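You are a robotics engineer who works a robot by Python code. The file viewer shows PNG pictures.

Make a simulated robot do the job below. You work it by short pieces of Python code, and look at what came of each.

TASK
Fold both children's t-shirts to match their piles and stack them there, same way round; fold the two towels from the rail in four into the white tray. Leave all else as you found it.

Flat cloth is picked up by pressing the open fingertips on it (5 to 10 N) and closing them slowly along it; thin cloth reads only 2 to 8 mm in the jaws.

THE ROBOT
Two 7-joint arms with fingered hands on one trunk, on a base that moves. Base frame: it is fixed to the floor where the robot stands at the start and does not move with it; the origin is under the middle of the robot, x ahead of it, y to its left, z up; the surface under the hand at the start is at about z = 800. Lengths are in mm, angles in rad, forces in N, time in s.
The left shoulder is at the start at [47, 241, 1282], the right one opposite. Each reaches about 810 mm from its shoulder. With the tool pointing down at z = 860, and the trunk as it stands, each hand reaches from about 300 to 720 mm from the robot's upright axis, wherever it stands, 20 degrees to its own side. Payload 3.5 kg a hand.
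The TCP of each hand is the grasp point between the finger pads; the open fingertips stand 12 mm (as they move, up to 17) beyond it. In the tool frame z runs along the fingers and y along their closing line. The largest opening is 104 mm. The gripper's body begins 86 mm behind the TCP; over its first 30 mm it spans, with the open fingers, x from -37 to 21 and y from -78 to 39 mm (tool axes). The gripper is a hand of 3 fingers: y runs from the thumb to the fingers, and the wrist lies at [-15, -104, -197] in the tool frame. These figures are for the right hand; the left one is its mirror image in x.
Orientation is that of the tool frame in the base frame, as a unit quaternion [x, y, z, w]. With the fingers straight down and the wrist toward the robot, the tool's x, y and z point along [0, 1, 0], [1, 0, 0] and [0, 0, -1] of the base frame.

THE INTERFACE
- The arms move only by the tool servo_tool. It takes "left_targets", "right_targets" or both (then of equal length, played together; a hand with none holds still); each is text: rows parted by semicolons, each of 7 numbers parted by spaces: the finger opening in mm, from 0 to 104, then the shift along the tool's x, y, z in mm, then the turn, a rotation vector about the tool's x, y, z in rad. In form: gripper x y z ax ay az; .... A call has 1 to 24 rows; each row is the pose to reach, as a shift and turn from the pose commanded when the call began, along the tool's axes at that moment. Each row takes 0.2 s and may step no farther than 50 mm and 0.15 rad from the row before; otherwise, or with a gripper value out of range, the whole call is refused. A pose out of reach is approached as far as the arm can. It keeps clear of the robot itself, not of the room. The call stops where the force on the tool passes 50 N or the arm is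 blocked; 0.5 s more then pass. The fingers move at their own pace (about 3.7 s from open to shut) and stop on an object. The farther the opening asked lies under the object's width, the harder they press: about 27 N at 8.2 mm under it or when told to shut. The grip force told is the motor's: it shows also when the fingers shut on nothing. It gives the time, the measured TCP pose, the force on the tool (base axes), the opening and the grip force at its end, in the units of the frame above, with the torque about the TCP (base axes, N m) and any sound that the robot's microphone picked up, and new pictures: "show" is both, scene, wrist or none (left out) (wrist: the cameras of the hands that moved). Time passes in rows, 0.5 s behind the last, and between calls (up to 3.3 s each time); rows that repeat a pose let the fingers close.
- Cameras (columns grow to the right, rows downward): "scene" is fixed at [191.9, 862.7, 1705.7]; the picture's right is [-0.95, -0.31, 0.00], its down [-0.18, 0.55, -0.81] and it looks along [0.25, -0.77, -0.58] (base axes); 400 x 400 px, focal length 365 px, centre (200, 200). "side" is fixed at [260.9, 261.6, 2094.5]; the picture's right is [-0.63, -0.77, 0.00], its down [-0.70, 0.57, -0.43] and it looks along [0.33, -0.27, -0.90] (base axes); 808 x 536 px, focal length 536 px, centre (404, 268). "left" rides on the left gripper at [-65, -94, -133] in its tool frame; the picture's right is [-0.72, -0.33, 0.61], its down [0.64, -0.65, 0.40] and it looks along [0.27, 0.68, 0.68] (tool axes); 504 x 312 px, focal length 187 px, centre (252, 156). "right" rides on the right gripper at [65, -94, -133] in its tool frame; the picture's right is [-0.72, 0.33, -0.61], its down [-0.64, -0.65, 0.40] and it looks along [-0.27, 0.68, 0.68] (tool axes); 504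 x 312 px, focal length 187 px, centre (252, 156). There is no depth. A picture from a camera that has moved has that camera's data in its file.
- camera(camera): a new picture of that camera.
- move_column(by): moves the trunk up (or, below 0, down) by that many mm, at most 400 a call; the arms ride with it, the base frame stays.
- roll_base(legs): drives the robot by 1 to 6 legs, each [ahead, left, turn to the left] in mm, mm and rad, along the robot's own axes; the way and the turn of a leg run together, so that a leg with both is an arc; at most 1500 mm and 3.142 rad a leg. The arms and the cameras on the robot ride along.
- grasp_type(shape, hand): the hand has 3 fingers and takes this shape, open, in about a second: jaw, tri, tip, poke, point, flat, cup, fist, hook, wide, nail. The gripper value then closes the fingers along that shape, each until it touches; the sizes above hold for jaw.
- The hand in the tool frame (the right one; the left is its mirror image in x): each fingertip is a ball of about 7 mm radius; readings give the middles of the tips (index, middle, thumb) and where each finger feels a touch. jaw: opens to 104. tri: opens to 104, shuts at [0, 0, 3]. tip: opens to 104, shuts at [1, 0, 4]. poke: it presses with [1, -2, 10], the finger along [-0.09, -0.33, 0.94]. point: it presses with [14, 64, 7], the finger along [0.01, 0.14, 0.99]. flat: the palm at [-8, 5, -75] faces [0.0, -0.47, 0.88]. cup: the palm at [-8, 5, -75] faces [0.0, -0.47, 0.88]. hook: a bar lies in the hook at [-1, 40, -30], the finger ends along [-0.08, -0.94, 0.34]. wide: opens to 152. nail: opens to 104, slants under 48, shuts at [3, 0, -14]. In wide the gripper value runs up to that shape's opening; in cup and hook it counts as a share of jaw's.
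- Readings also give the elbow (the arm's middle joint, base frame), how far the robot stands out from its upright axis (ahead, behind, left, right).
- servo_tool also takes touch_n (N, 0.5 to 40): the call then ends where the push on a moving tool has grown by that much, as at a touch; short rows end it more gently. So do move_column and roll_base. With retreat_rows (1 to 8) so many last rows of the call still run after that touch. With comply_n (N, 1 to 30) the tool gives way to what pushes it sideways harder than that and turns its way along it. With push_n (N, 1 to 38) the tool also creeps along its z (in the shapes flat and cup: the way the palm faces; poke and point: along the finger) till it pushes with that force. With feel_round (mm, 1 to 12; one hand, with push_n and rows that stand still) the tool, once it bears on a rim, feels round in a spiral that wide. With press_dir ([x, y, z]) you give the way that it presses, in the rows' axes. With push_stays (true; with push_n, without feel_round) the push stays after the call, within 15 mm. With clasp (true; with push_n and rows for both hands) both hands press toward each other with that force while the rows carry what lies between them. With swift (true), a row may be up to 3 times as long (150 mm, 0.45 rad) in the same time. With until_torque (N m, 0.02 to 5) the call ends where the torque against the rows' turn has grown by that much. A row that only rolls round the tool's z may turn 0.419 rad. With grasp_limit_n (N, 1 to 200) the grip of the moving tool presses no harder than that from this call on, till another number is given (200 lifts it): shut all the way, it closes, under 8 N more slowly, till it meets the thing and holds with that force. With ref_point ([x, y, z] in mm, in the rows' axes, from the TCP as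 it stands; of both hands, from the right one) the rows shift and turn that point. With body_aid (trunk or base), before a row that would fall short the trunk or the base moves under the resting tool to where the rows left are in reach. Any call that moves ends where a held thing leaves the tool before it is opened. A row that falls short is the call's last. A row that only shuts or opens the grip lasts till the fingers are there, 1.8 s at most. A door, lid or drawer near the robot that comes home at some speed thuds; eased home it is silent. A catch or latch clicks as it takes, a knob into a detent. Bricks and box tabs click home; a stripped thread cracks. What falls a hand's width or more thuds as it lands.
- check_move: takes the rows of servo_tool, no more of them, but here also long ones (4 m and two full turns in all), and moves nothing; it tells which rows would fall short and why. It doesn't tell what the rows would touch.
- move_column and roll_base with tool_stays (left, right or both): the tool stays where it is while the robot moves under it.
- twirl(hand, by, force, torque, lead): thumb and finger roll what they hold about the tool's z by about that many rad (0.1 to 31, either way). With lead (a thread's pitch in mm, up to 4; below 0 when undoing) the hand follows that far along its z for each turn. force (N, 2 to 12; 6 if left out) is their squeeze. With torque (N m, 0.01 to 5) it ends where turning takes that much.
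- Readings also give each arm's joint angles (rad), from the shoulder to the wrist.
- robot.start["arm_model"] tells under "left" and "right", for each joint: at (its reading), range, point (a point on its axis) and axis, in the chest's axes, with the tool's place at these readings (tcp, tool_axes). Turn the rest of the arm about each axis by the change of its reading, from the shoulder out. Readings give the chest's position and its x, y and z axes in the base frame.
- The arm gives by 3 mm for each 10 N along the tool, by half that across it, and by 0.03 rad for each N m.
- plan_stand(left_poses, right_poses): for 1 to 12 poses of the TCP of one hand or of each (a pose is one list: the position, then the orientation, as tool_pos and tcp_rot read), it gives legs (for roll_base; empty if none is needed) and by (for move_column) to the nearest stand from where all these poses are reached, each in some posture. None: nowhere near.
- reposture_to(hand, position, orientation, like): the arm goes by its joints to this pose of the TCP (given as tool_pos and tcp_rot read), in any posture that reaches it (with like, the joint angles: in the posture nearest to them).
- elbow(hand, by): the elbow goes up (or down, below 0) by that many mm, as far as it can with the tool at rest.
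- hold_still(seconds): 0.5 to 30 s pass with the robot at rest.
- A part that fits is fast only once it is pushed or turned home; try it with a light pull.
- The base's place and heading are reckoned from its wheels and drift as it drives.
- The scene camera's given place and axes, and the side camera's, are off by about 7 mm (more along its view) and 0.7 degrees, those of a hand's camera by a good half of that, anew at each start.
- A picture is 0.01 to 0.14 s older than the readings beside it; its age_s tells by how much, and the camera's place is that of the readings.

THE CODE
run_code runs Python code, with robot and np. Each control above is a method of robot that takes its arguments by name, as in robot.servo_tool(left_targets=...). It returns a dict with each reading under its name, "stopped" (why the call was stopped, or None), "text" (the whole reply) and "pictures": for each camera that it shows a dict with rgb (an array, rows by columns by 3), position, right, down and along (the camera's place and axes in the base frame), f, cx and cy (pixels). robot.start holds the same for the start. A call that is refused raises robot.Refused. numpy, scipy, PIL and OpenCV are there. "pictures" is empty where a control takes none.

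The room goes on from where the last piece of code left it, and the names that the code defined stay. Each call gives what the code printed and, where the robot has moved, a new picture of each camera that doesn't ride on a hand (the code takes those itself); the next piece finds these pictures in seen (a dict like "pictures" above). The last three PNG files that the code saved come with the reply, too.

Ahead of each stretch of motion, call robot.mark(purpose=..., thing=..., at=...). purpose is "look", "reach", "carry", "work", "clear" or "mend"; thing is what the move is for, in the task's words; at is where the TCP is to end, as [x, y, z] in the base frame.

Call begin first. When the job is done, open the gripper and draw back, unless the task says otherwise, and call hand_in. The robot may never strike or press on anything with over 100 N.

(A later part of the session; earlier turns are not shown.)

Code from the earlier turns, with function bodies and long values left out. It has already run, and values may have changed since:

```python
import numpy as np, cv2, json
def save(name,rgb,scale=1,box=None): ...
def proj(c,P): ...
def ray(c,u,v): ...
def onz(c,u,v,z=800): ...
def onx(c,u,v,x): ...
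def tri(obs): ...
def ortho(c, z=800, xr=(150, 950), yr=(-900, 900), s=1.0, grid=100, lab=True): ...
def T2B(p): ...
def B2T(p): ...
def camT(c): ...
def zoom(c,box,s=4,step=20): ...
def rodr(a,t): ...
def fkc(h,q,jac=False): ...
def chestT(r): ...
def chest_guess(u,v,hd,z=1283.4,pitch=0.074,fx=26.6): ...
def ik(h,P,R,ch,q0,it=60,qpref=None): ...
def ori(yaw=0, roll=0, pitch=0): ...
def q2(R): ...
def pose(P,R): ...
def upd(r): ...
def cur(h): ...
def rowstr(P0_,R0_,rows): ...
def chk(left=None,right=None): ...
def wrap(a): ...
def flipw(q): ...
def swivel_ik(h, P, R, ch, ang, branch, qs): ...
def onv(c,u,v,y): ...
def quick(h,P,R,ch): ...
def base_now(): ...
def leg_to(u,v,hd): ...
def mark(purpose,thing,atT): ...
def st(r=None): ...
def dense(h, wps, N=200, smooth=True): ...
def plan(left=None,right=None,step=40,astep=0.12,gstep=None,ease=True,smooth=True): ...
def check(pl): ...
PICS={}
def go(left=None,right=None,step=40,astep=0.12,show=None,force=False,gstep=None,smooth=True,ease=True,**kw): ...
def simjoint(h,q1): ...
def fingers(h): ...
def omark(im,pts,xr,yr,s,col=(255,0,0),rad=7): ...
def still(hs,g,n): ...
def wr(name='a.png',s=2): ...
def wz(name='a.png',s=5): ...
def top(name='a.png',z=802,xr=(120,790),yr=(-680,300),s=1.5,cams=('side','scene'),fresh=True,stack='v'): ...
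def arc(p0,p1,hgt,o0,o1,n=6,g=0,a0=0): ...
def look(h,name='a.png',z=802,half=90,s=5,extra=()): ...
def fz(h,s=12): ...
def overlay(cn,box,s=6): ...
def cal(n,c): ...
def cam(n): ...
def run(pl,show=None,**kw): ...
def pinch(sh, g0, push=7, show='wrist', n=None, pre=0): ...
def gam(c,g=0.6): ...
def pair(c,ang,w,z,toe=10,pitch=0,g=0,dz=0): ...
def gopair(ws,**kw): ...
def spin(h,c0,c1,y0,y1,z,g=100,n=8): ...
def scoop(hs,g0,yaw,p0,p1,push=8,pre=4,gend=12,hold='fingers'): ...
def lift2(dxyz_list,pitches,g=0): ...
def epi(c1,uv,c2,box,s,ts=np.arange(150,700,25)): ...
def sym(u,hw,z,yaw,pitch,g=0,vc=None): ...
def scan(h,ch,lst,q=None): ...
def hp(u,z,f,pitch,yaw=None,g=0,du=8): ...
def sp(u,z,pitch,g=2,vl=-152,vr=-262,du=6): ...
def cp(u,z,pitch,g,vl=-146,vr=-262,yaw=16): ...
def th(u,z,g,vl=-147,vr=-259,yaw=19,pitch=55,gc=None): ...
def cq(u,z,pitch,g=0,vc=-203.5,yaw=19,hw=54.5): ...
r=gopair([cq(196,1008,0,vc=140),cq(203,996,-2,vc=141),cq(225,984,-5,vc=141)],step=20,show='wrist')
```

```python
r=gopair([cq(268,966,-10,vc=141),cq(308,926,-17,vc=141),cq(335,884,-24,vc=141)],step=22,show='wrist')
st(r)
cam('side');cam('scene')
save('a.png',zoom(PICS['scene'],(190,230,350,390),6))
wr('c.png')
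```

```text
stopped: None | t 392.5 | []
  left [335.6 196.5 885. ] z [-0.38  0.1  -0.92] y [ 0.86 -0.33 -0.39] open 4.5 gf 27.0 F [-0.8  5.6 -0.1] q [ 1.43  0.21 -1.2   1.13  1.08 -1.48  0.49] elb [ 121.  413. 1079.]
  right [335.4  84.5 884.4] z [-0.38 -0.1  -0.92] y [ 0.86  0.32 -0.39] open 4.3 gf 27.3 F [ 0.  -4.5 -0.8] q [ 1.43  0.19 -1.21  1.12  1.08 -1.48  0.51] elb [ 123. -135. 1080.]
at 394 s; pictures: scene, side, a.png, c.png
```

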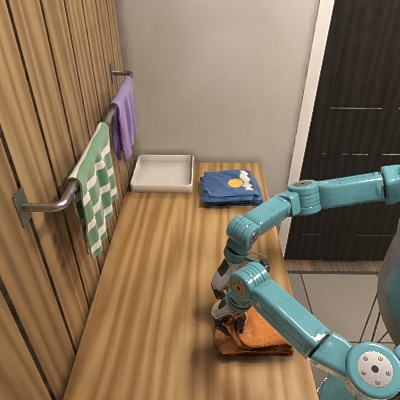

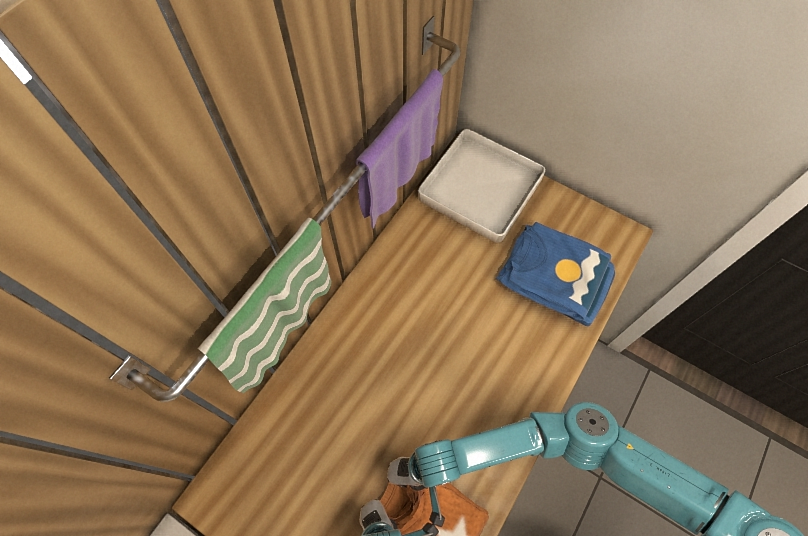

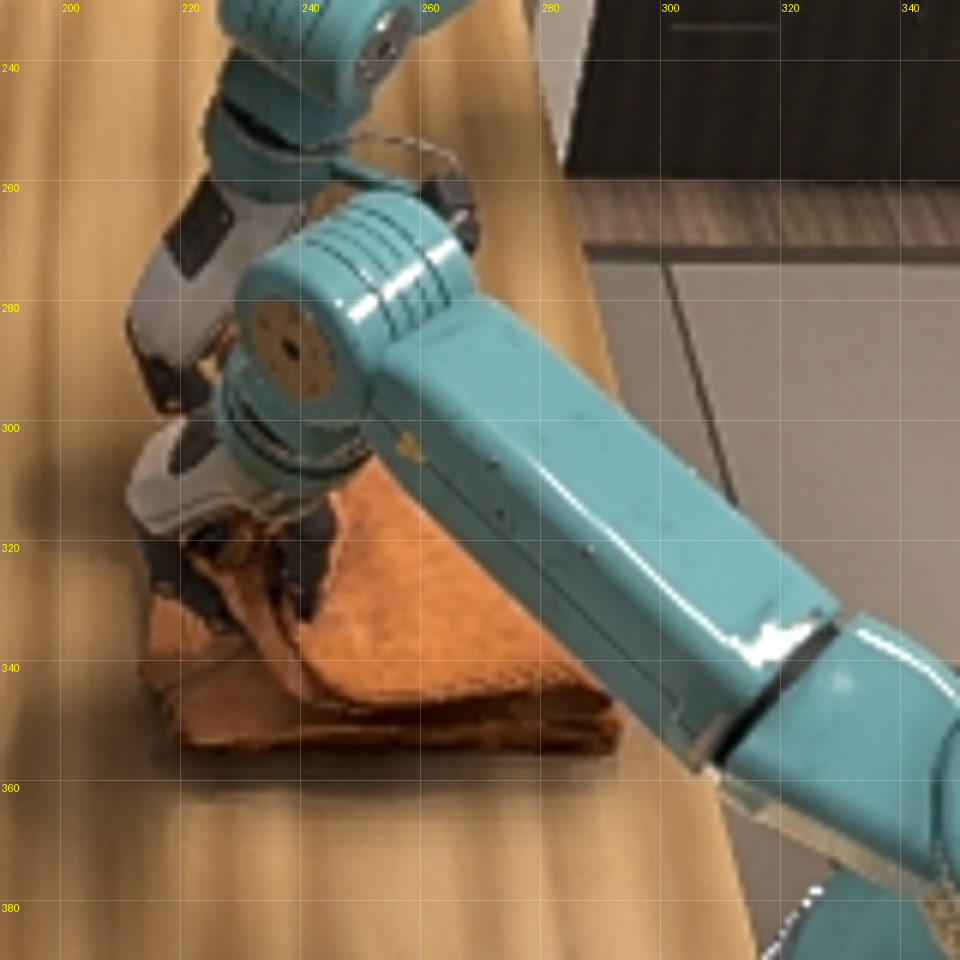

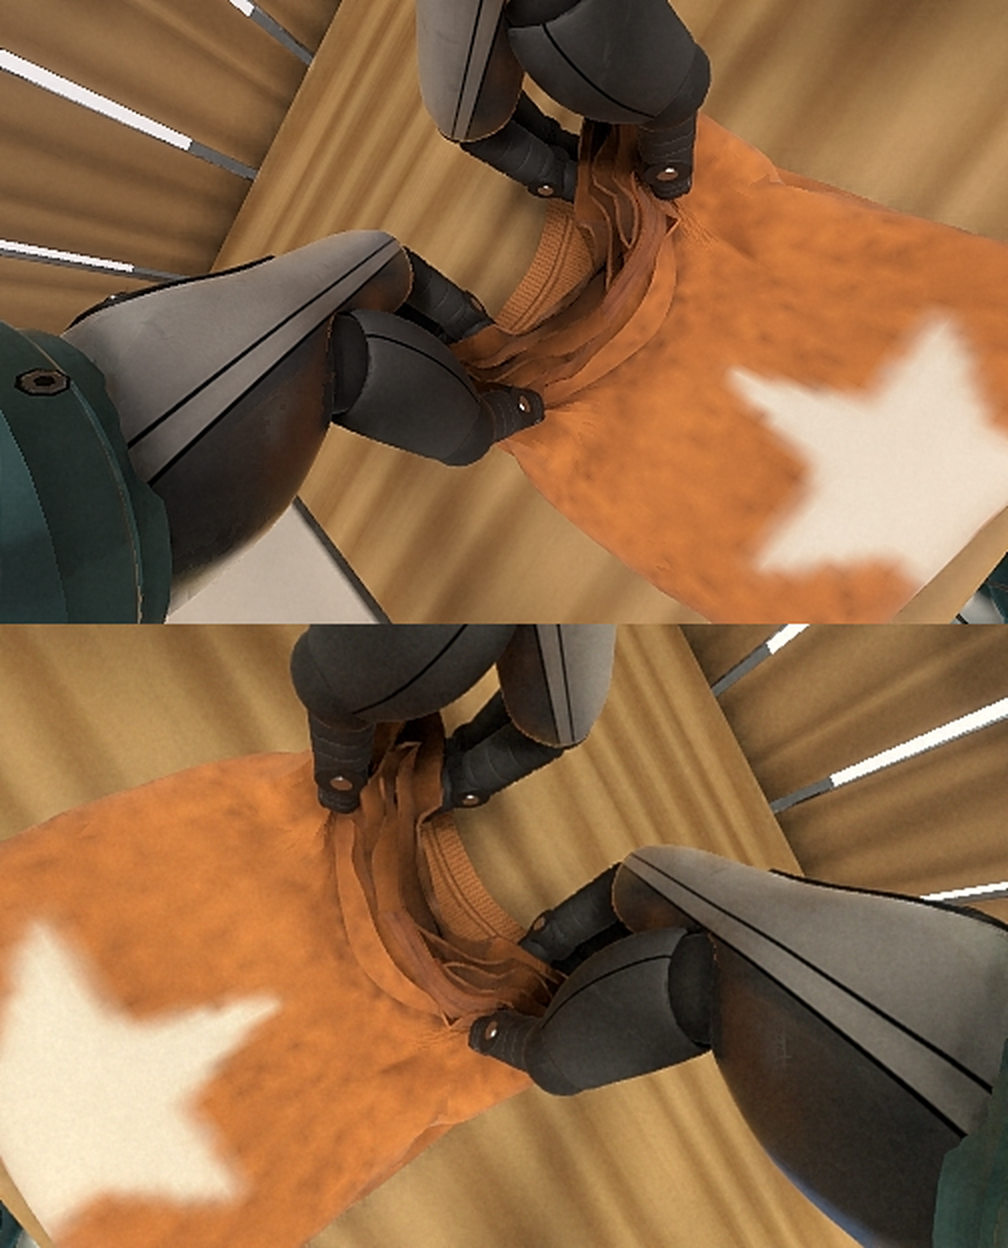

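```python
a=ortho(PICS['side'],z=840,xr=(130,450),yr=(0,270),s=2.5,grid=50)
b=ortho(PICS['scene'],z=840,xr=(130,450),yr=(0,270),s=2.5,grid=50)
c=ortho(PICS['left'],z=845,xr=(130,450),yr=(0,270),s=2.5,grid=50)
d=ortho(PICS['right'],z=845,xr=(130,450),yr=(0,270),s=2.5,grid=50)
save('a.png',np.vstack([np.hstack([a,b]),np.hstack([c,d])]))
print(tri([(PICS['left'],364,184),(PICS['right'],140,186)]))
print(tri([(PICS['left'],473,157),(PICS['right'],123,285)]))
print(tri([(PICS['left'],379,284),(PICS['right'],19,148)]))
```

```text
(array([269.7, 141. , 892.4]), array([1.5, 1.5]))
(array([218.2,  82.4, 856.1]), array([1.2, 1.2]))
(array([233.7, 190.4, 901.3]), array([1.8, 1.8]))
at 394 s; pictures: a.png
```

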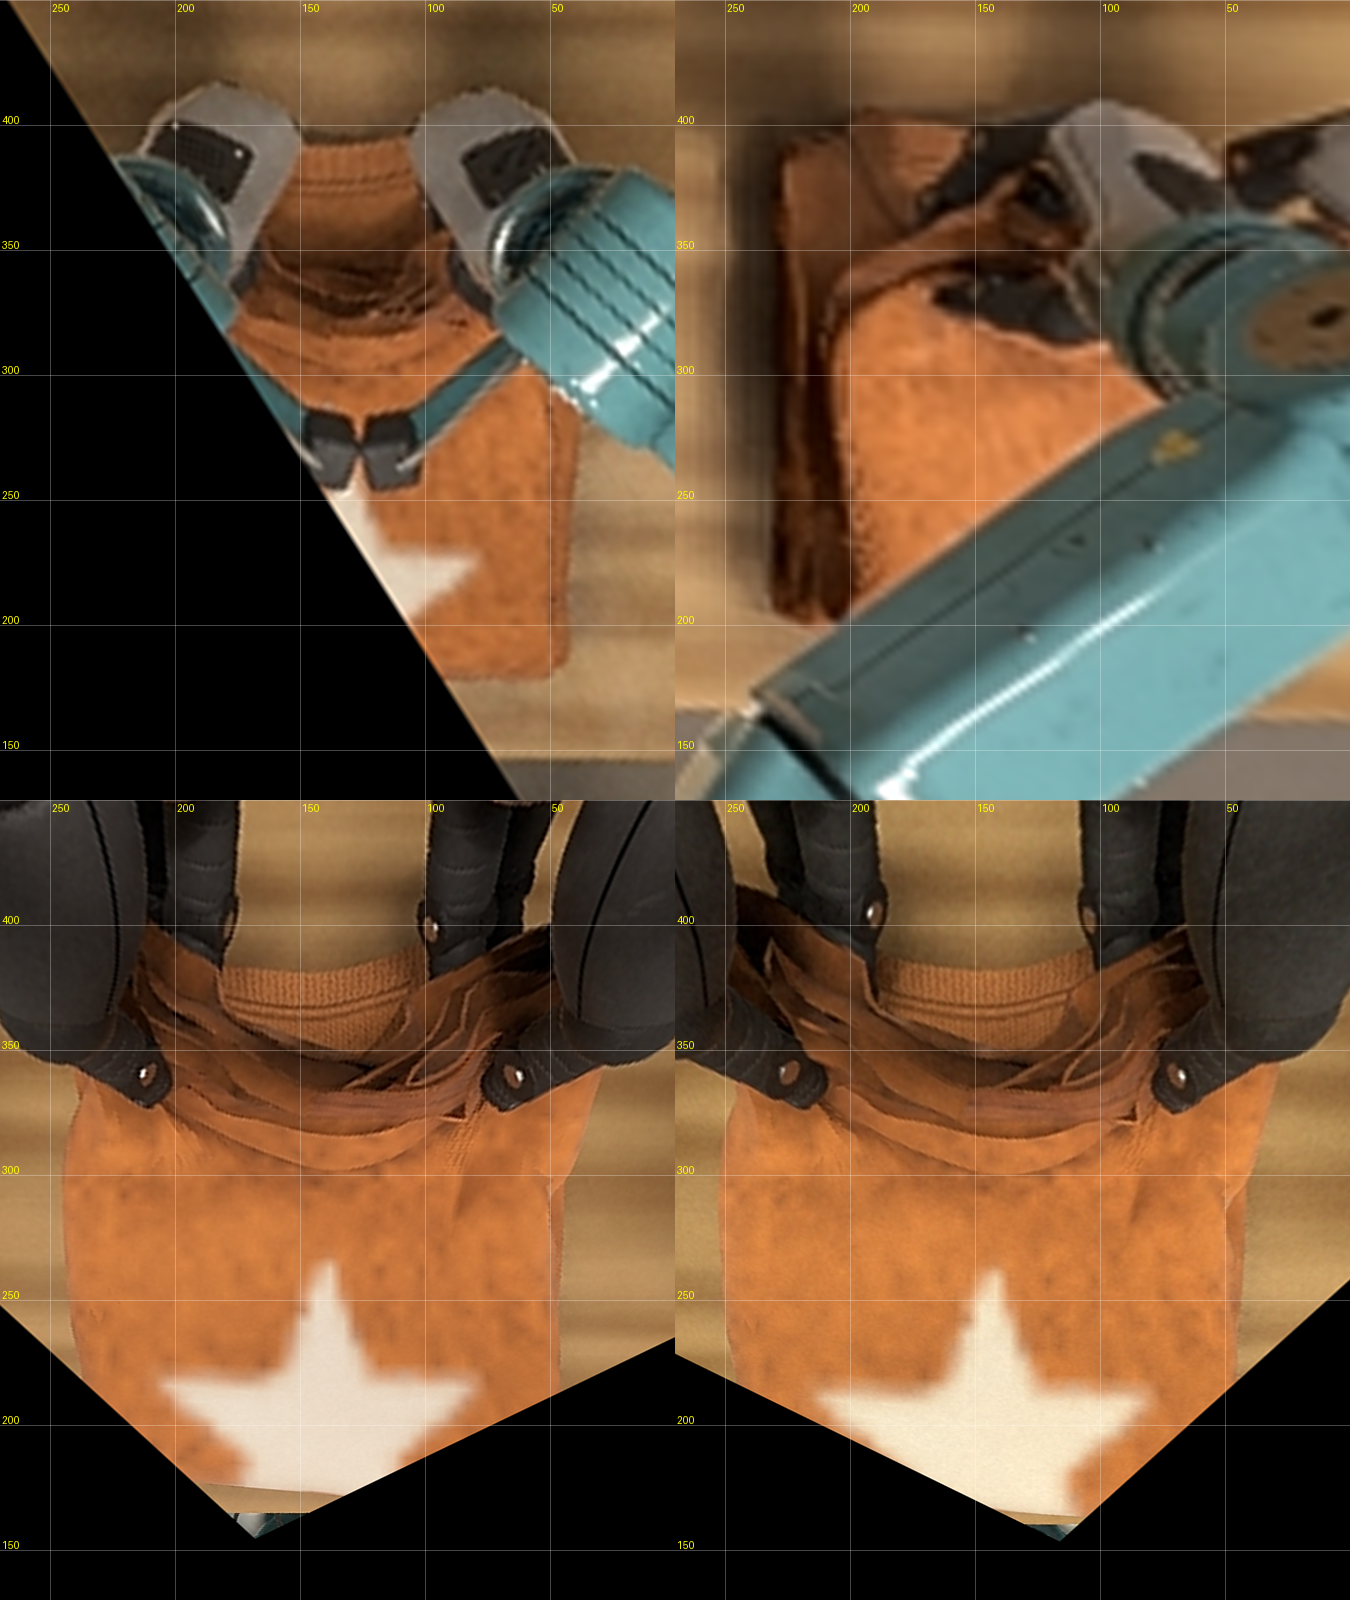

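```python
def cr(u,z,pitch,g=0,roll=10,vc=141,yaw=19,hw=54.5):
    return (g,[u,vc+hw,z],ori(-yaw,-roll,pitch)),(g,[u,vc-hw,z],ori(yaw,roll,pitch))
for w in [cr(348,860,-24)]:
    for (g,P,R),sx in zip(w,(-1,1)):
        print('cam',(np.array(P)+R@np.array([65*sx,-94,-133])).round(), 'z',R[:,2].round(2))
r=gopair([cr(343,871,-23,roll=7),cr(348,859,-24,roll=10)],step=12,astep=.08,show='wrist')
st(r)
cam('side');cam('scene')
save('a.png',zoom(PICS['scene'],(190,230,350,390),6))
wr('c.png')
```

```text
cam [ 306.  172. 1029.] z [-0.44 -0.02 -0.9 ]
cam [ 306.  110. 1029.] z [-0.44  0.02 -0.9 ]
stopped: None | t 395.2 | []
  left [348.  195.3 861. ] z [-0.44  0.02 -0.9 ] y [ 0.85 -0.33 -0.42] open 4.4 gf 27.2 F [-1.3  0.9  3.9] q [ 1.4   0.16 -1.15  0.94  1.13 -1.4   0.39] elb [ 120.  398. 1071.]
  right [348.1  87.1 861.3] z [-0.43 -0.02 -0.9 ] y [ 0.85  0.33 -0.42] open 4.0 gf 27.1 F [-0.6  1.6  3.2] q [ 1.41  0.14 -1.16  0.93  1.13 -1.4   0.4 ] elb [ 122. -119. 1073.]
at 396 s; pictures: scene, side, a.png, c.png
```

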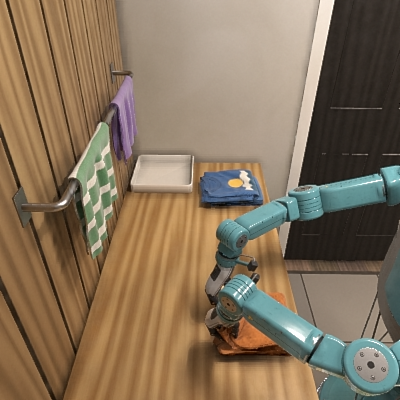

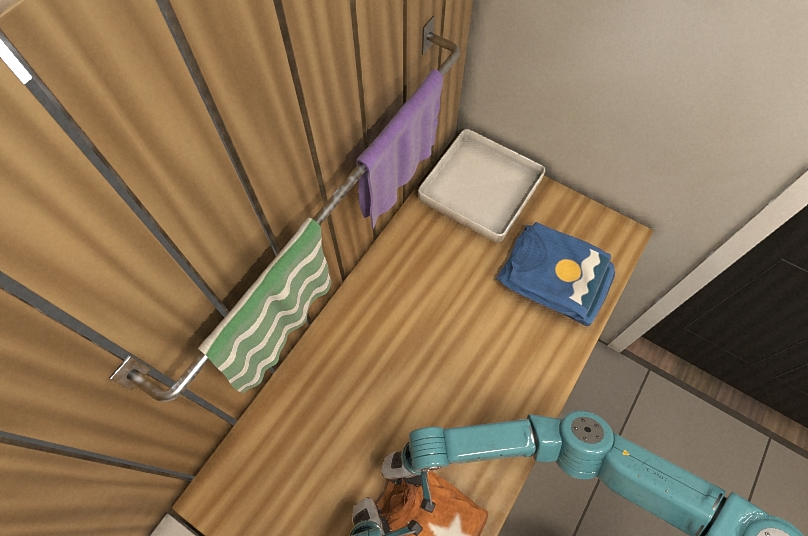

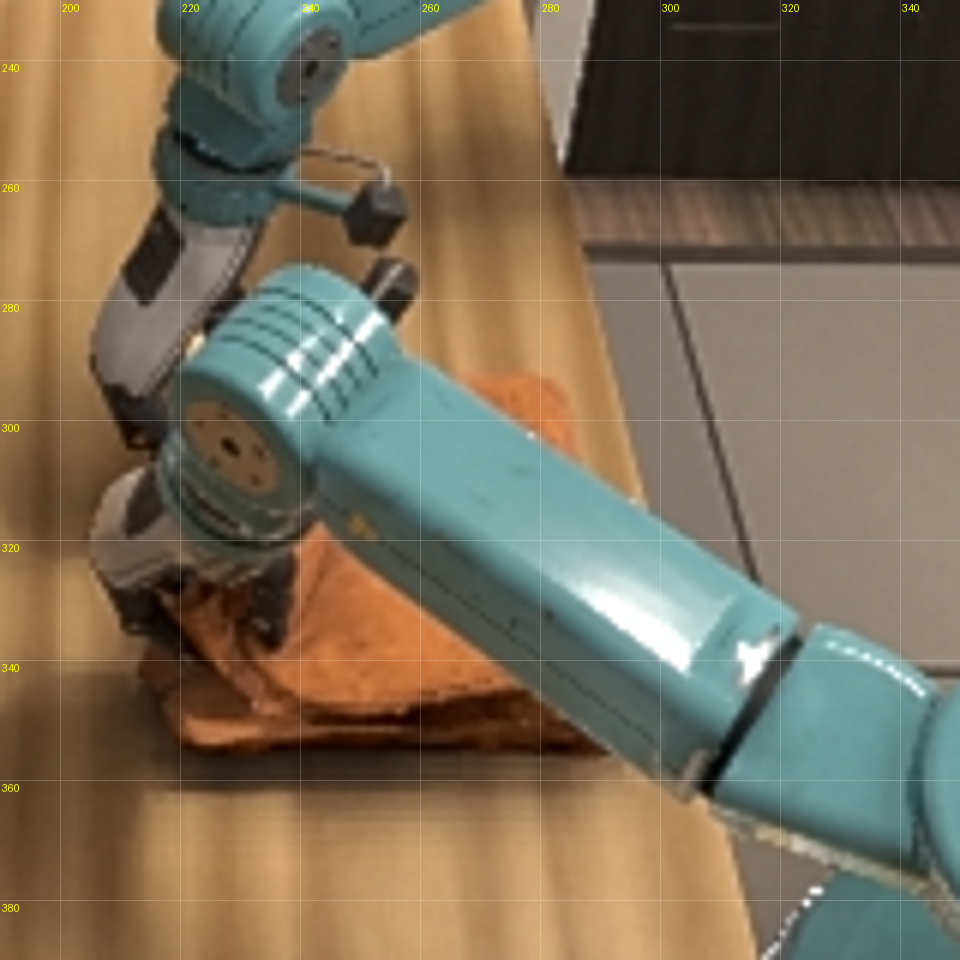

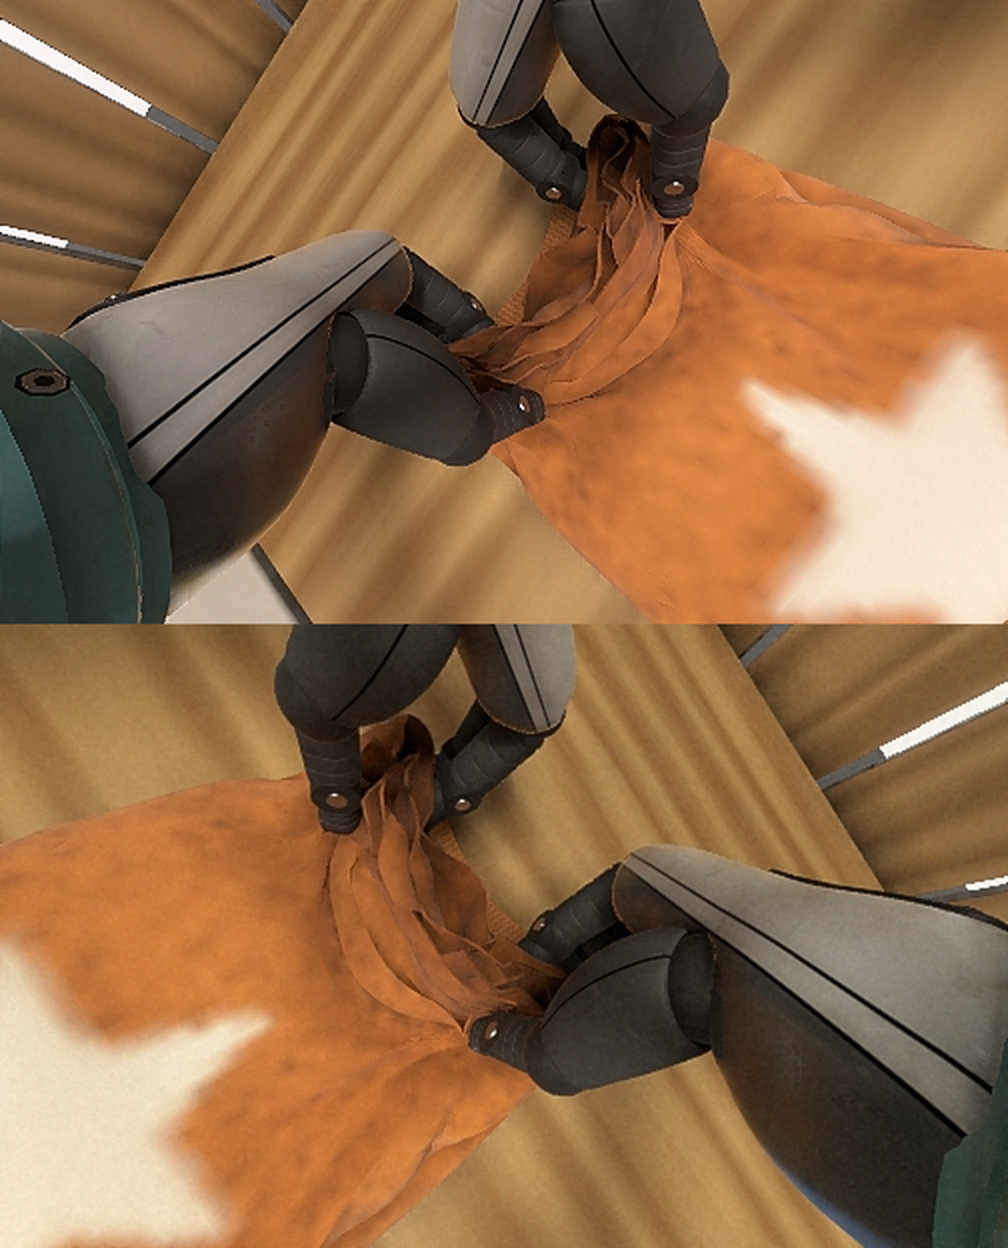

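```python
mark('clear','orange t-shirt',[372,141,985])
r=gopair([cr(353,868,-19,g=28,roll=9),cr(362,880,-12,g=62,roll=7),cr(370,905,-5,g=84,roll=4,hw=58),cr(372,985,0,g=84,roll=0,hw=75)],step=25,gstep=6.5,show='wrist')
st(r)
cam('side');cam('scene')
save('a.png',zoom(PICS['scene'],(190,230,350,390),6))
wr('c.png')
```

```text
stopped: None | t 400.0 | []
  left [371.6 217.2 983.6] z [ 0.   -0.01 -1.  ] y [ 0.94 -0.33  0.01] open 83.5 gf 0.3 F [-0.4 -0.2 -0.4] q [ 1.47  0.41 -1.11  1.52  0.91 -1.37  0.64] elb [ 111.  476. 1097.]
  right [371.9  63.9 983.4] z [-0.    0.01 -1.  ] y [ 0.94  0.33 -0.  ] open 82.5 gf 0.1 F [-0.1  0.4 -0.6] q [ 1.48  0.4  -1.12  1.5   0.91 -1.38  0.65] elb [ 114. -197. 1099.]
at 400 s; pictures: scene, side, a.png, c.png
```

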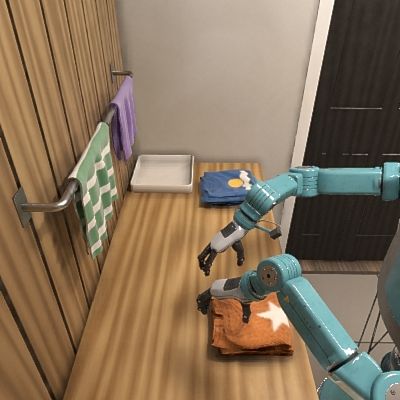

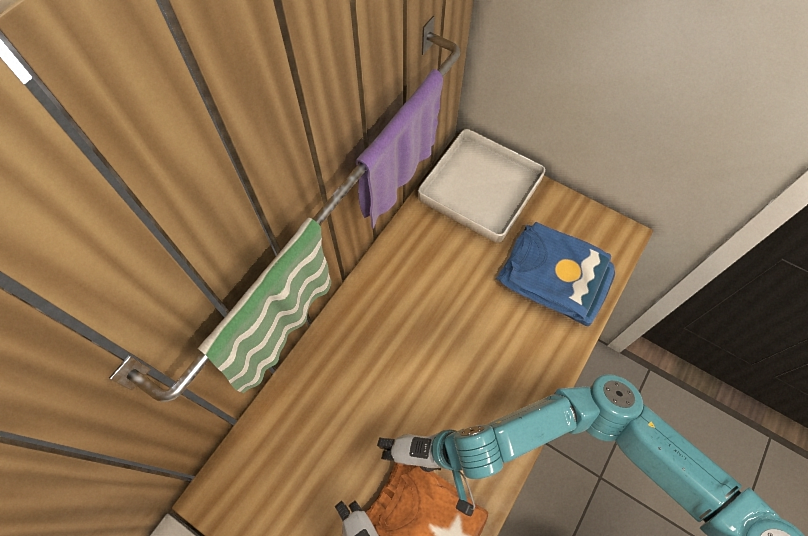

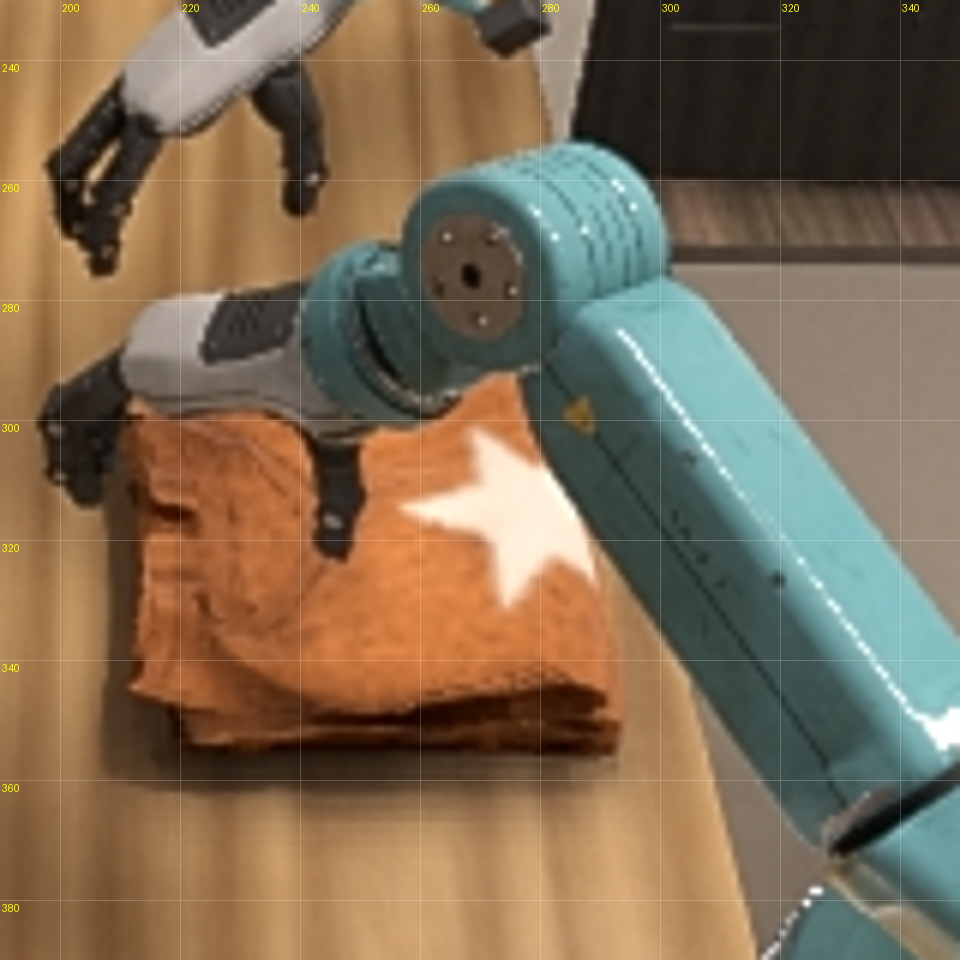

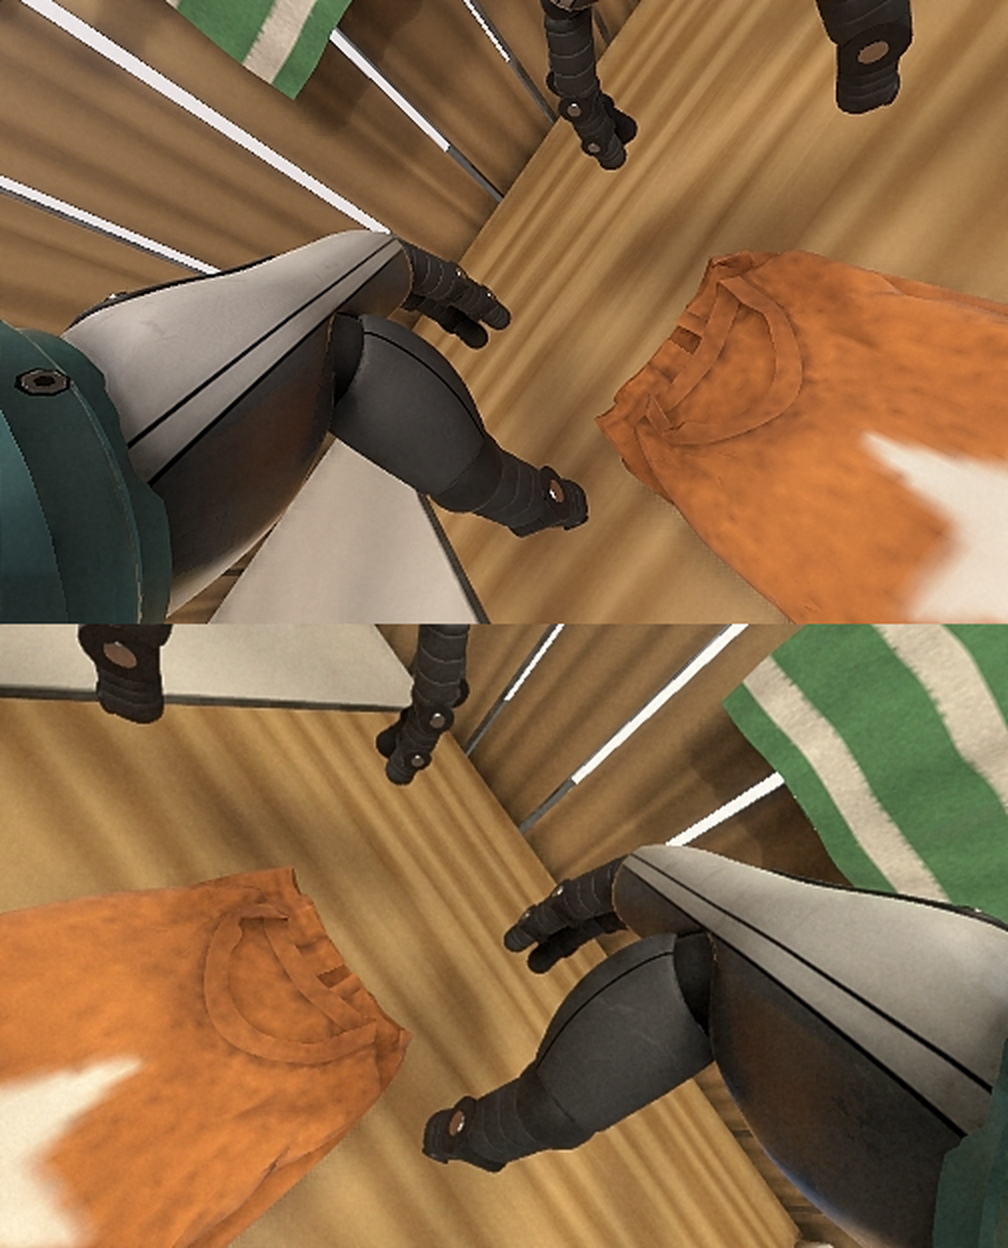

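```python
L,Rr=PICS['left'],PICS['right']
print('star tip',tri([(L,431.5,216.5),(Rr,70.5,219)]))
print('far left corner',tri([(L,298,209),(Rr,146.5,122)]))
print('far right corner',tri([(L,355,131),(Rr,205,206)]))
print('collar bottom',tri([(L,391,203),(Rr,112,201)]))
a=ortho(PICS['side'],z=850,xr=(130,450),yr=(0,270),s=2.5,grid=50)
b=ortho(PICS['scene'],z=850,xr=(130,450),yr=(0,270),s=2.5,grid=50)
c=ortho(PICS['left'],z=850,xr=(130,450),yr=(0,270),s=2.5,grid=50)
d=ortho(PICS['right'],z=850,xr=(130,450),yr=(0,270),s=2.5,grid=50)
save('a.png',np.vstack([np.hstack([a,b]),np.hstack([c,d])]))
```

```text
star tip (array([274.8, 140.7, 879.4]), array([2.3, 2.3]))
far left corner (array([394.1, 216.9, 864.9]), array([0.3, 0.3]))
far right corner (array([405.6,  68.7, 839.9]), array([0.9, 0.9]))
collar bottom (array([311.8, 142.7, 849.8]), array([1.4, 1.4]))
at 400 s; pictures: a.png
```

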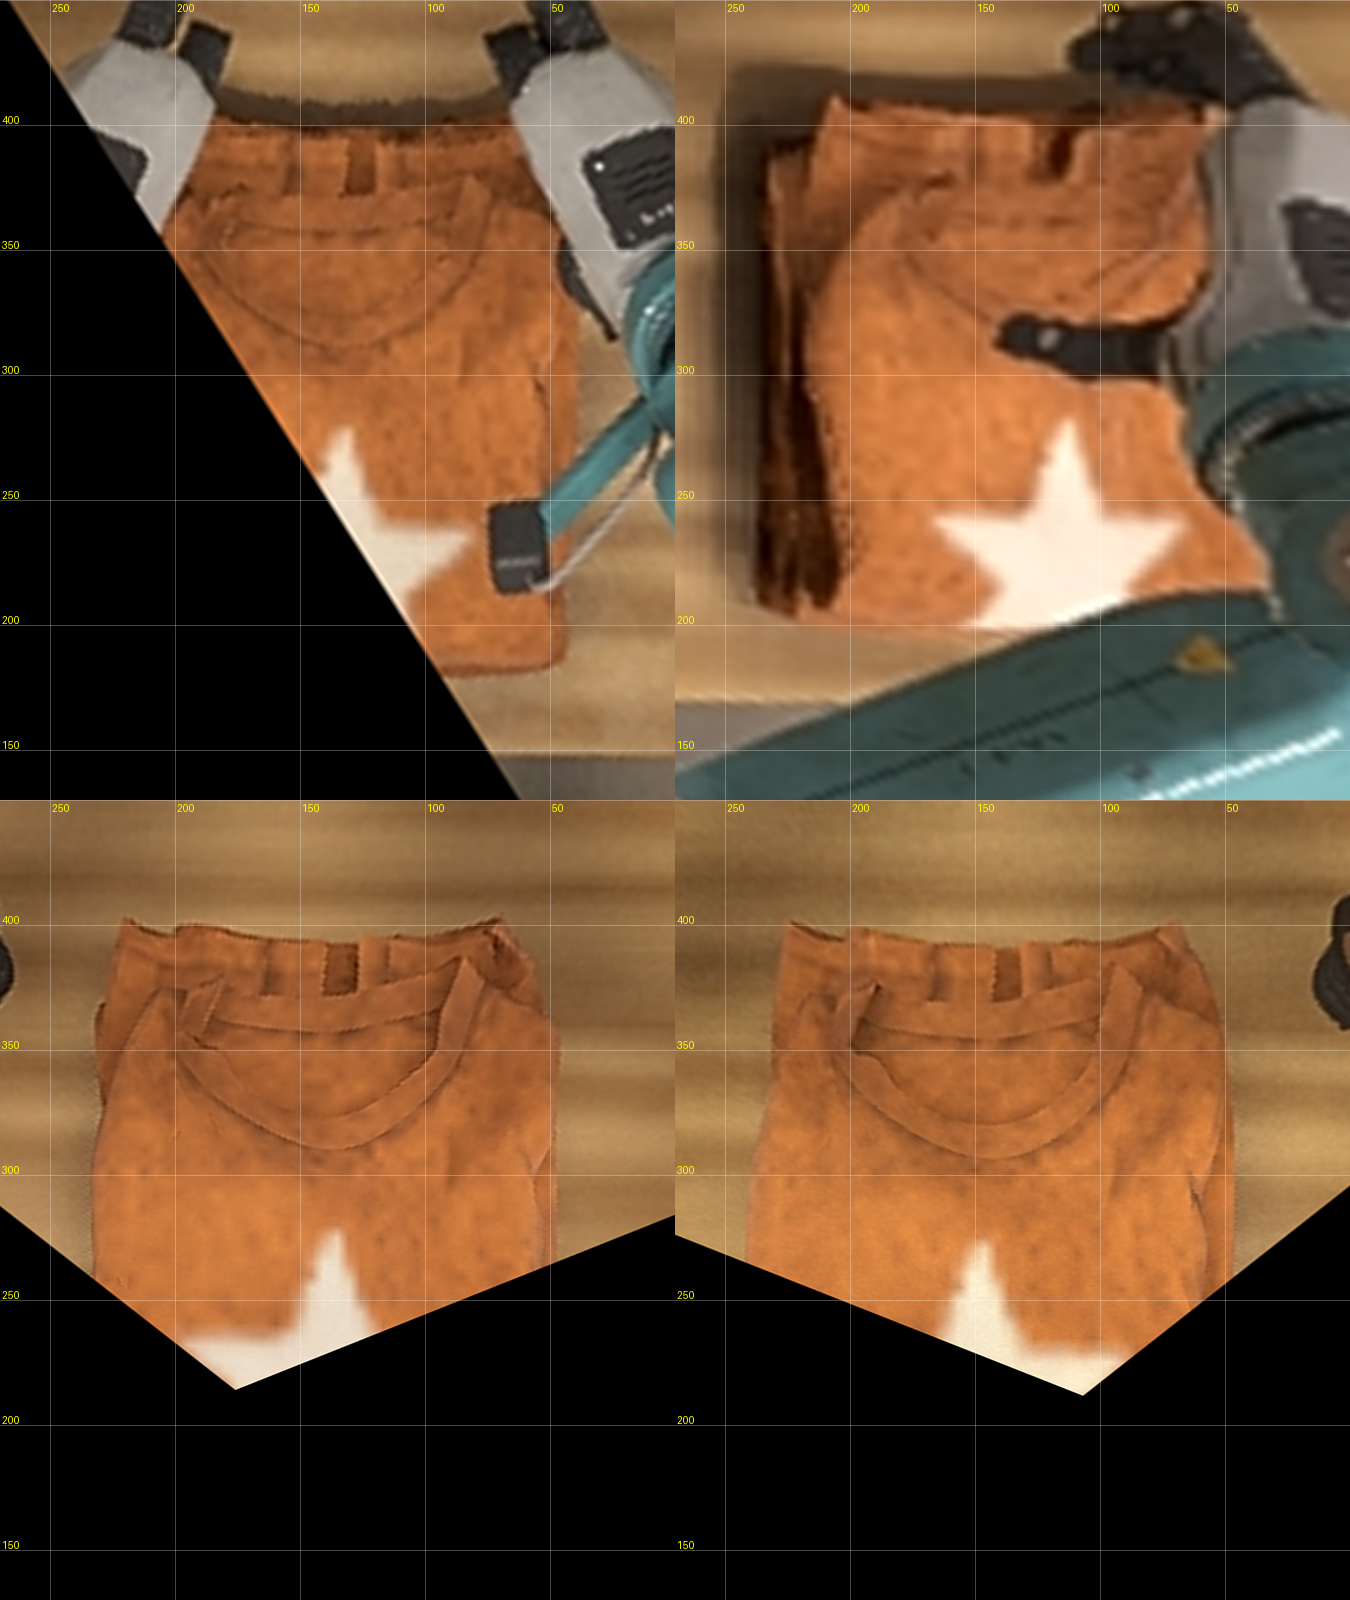

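```python
import cv2
from scipy.ndimage import uniform_filter, gaussian_filter
def samp(c,P):
    d=P-c['position']; x=d@c['right']; y=d@c['down']; z=d@c['along']
    U=(c['cx']+c['f']*x/z).astype(np.float32); V=(c['cy']+c['f']*y/z).astype(np.float32)
    g=np.asarray(c['rgb']).astype(np.float32).mean(2)
    o=cv2.remap(g,U-0.5,V-0.5,cv2.INTER_LINEAR,borderValue=np.nan)
    return o
def sweep(c1,c2,xr,yr,zs,win=21):
    X,Y=np.meshgrid(np.arange(xr[1],xr[0],-1.),np.arange(yr[1],yr[0],-1.),indexing='ij')
    sc=[]
    for z in zs:
        P=np.stack([X,Y,np.full_like(X,z)],-1)
        a=samp(c1,P);b=samp(c2,P);m=np.isfinite(a)&np.isfinite(b)
        a=np.nan_to_num(a,nan=128);b=np.nan_to_num(b,nan=128)
        a=gaussian_filter(a,1)-gaussian_filter(a,5);b=gaussian_filter(b,1)-gaussian_filter(b,5)
        n=uniform_filter(a*b,win)/np.sqrt(uniform_filter(a*a,win)*uniform_filter(b*b,win)+1e-6)
        n[~m]=-1; sc.append(n)
    sc=np.array(sc); return X,Y,np.array(zs)[sc.argmax(0)],sc.max(0)
X,Y,Z,C=sweep(L,Rr,(210,410),(40,245),np.arange(820,905,1.5))
print('   ',Y[0,10::15].astype(int))
for i in range(5,200,12): print(int(X[i,0]),' '.join(('%4d'%z if c>.5 else '   .') for z,c in zip(Z[i,10::15],C[i,10::15])))
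```

```text
[235 220 205 190 175 160 145 130 115 100  85  70  55]
405  884  883  881  874  875  854  851  851  878  898  899  899  851
393  902  902  902  886  880  877  877  901  901  901  901  902  902
381  874  865  862  904  904  904  901  902  904    .  904  904  889
369  892    .  875  875    .  857  856  863  862  868  869  865  899
357  904    .  875  877  875    .    .    .    .  866  863  869  874
345  890    .  871  875    .  889    .  853  854  866  860  860  860
333  895    .    .    .    .  866    .  851  854  853  854    .  862
321  902    .  875  875  880  877    .  842  842  851  856  859  904
309  904    .  877  877  881  886    .    .  836  857  859  862  854
297  904    .    .    .  820  889    .    .    .  859  859    .    .
285    .    .    .    .  884  883  821    .    .  862    .  869    .
273  862    .    .  850  842  878  877  878    .  866    .    .  860
261    .    .    .  847    .  874  877  880  868    .  824    .    .
249    .    .    .    .  850  875  877  883  877    .    .    .    .
237    .    .    .    .    .    .  838    .    .    .    .    .    .
225    .    .    .    .    .    .    .    .    .    .    .    .    .
213    .    .    .    .    .    .    .    .    .    .    .    .    .
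at 400 s; pictures: none, as the robot has not moved
```

```python
mark('work','orange t-shirt',[385,141,878])
r=gopair([th(322,905,84,196,87,pitch=18),th(322,878,84,196,87,pitch=20)],step=25)
r=gopair([th(323,848,84,196,87,pitch=20)],step=5,touch_n=3,show='wrist',ease=False)
st(r); print(fingers('left'),fingers('right'))
wr('c.png')
```

```text
STOPPED stopped in row 6 (right hand): the force on the tool changed by as much as was asked; the commanded pose now lies on the row's line, as far along as the tool got
stopped: stopped in row 6 (right hand): the force on the tool changed by as much as was asked; the commanded pose now lies on the row's line, as far along as the tool got | t 403.3 | []
  left [365.3 180.8 878.2] z [ 0.32 -0.11 -0.94] y [ 0.89 -0.31  0.34] open 87.5 gf 0.0 F [-0.  -0.7  3.3] q [ 1.14  0.46 -1.22  1.71  0.29 -1.02  0.96] elb [  70.  487. 1010.]
  right [365.1 101.6 878. ] z [ 0.33  0.11 -0.94] y [0.89 0.31 0.34] open 82.5 gf 0.1 F [-0.4  0.1  2.1] q [ 1.15  0.44 -1.24  1.7   0.27 -1.03  0.99] elb [  74. -209. 1011.]
[[408.02 159.54 891.52]
 [413.74 175.45 890.96]
 [322.21 196.19 857.22]] [[408.07 122.33 891.24]
 [412.96 105.3  891.47]
 [322.55  85.61 858.27]]
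at 403 s; pictures: scene, side, c.png
```

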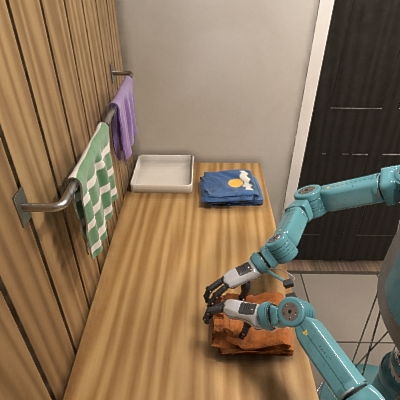

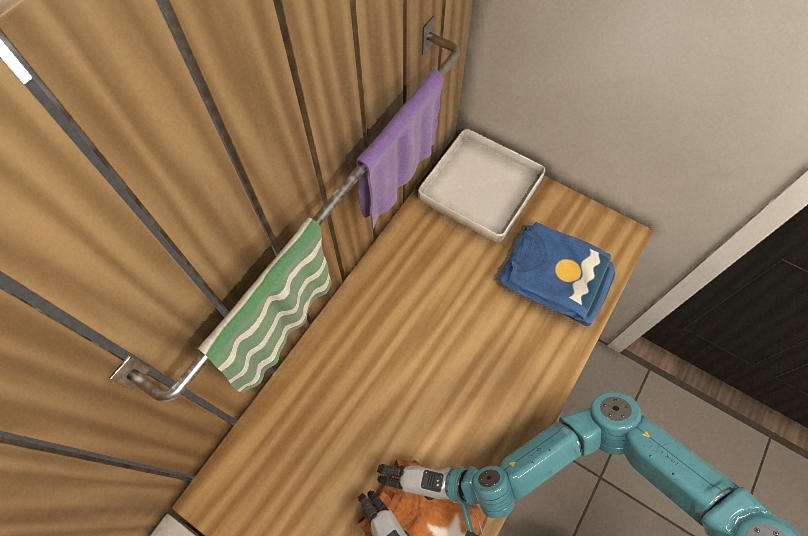

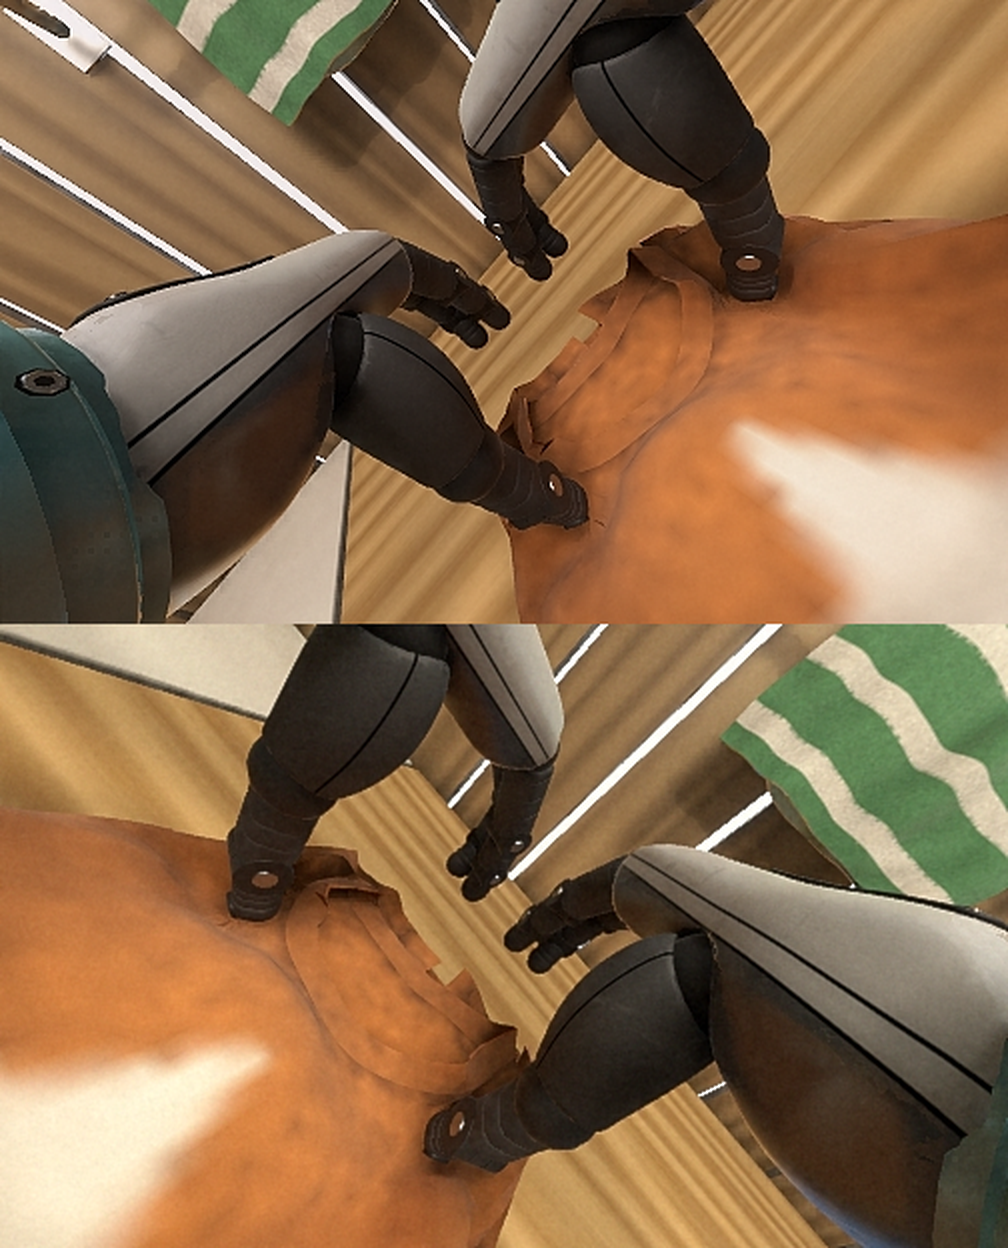

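```python
r=gopair([th(338,858.5,84,196,87,pitch=20)],step=5,ease=False)
st(r)
mark('clear','orange t-shirt',[385,141,1000])
r=gopair([th(339,880,84,197,86,pitch=19),th(335,990,84,235,47,pitch=10)],step=35,show='wrist')
cam('side');cam('scene')
save('a.png',zoom(PICS['scene'],(190,230,350,390),6))
wr('c.png')
```

```text
stopped: None | t 404.6 | []
  left [379.9 181.8 877.3] z [ 0.32 -0.11 -0.94] y [ 0.89 -0.31  0.34] open 85.2 gf 0.1 F [-1.8 -0.8  4. ] q [ 1.15  0.44 -1.22  1.64  0.31 -0.98  0.94] elb [  74.  482. 1012.]
  right [380.4 102.2 878. ] z [ 0.32  0.11 -0.94] y [0.89 0.31 0.33] open 84.4 gf 0.1 F [-1.7  0.2  1.6] q [ 1.17  0.42 -1.23  1.62  0.3  -0.99  0.96] elb [  80. -201. 1015.]
at 407 s; pictures: scene, side, a.png, c.png
```

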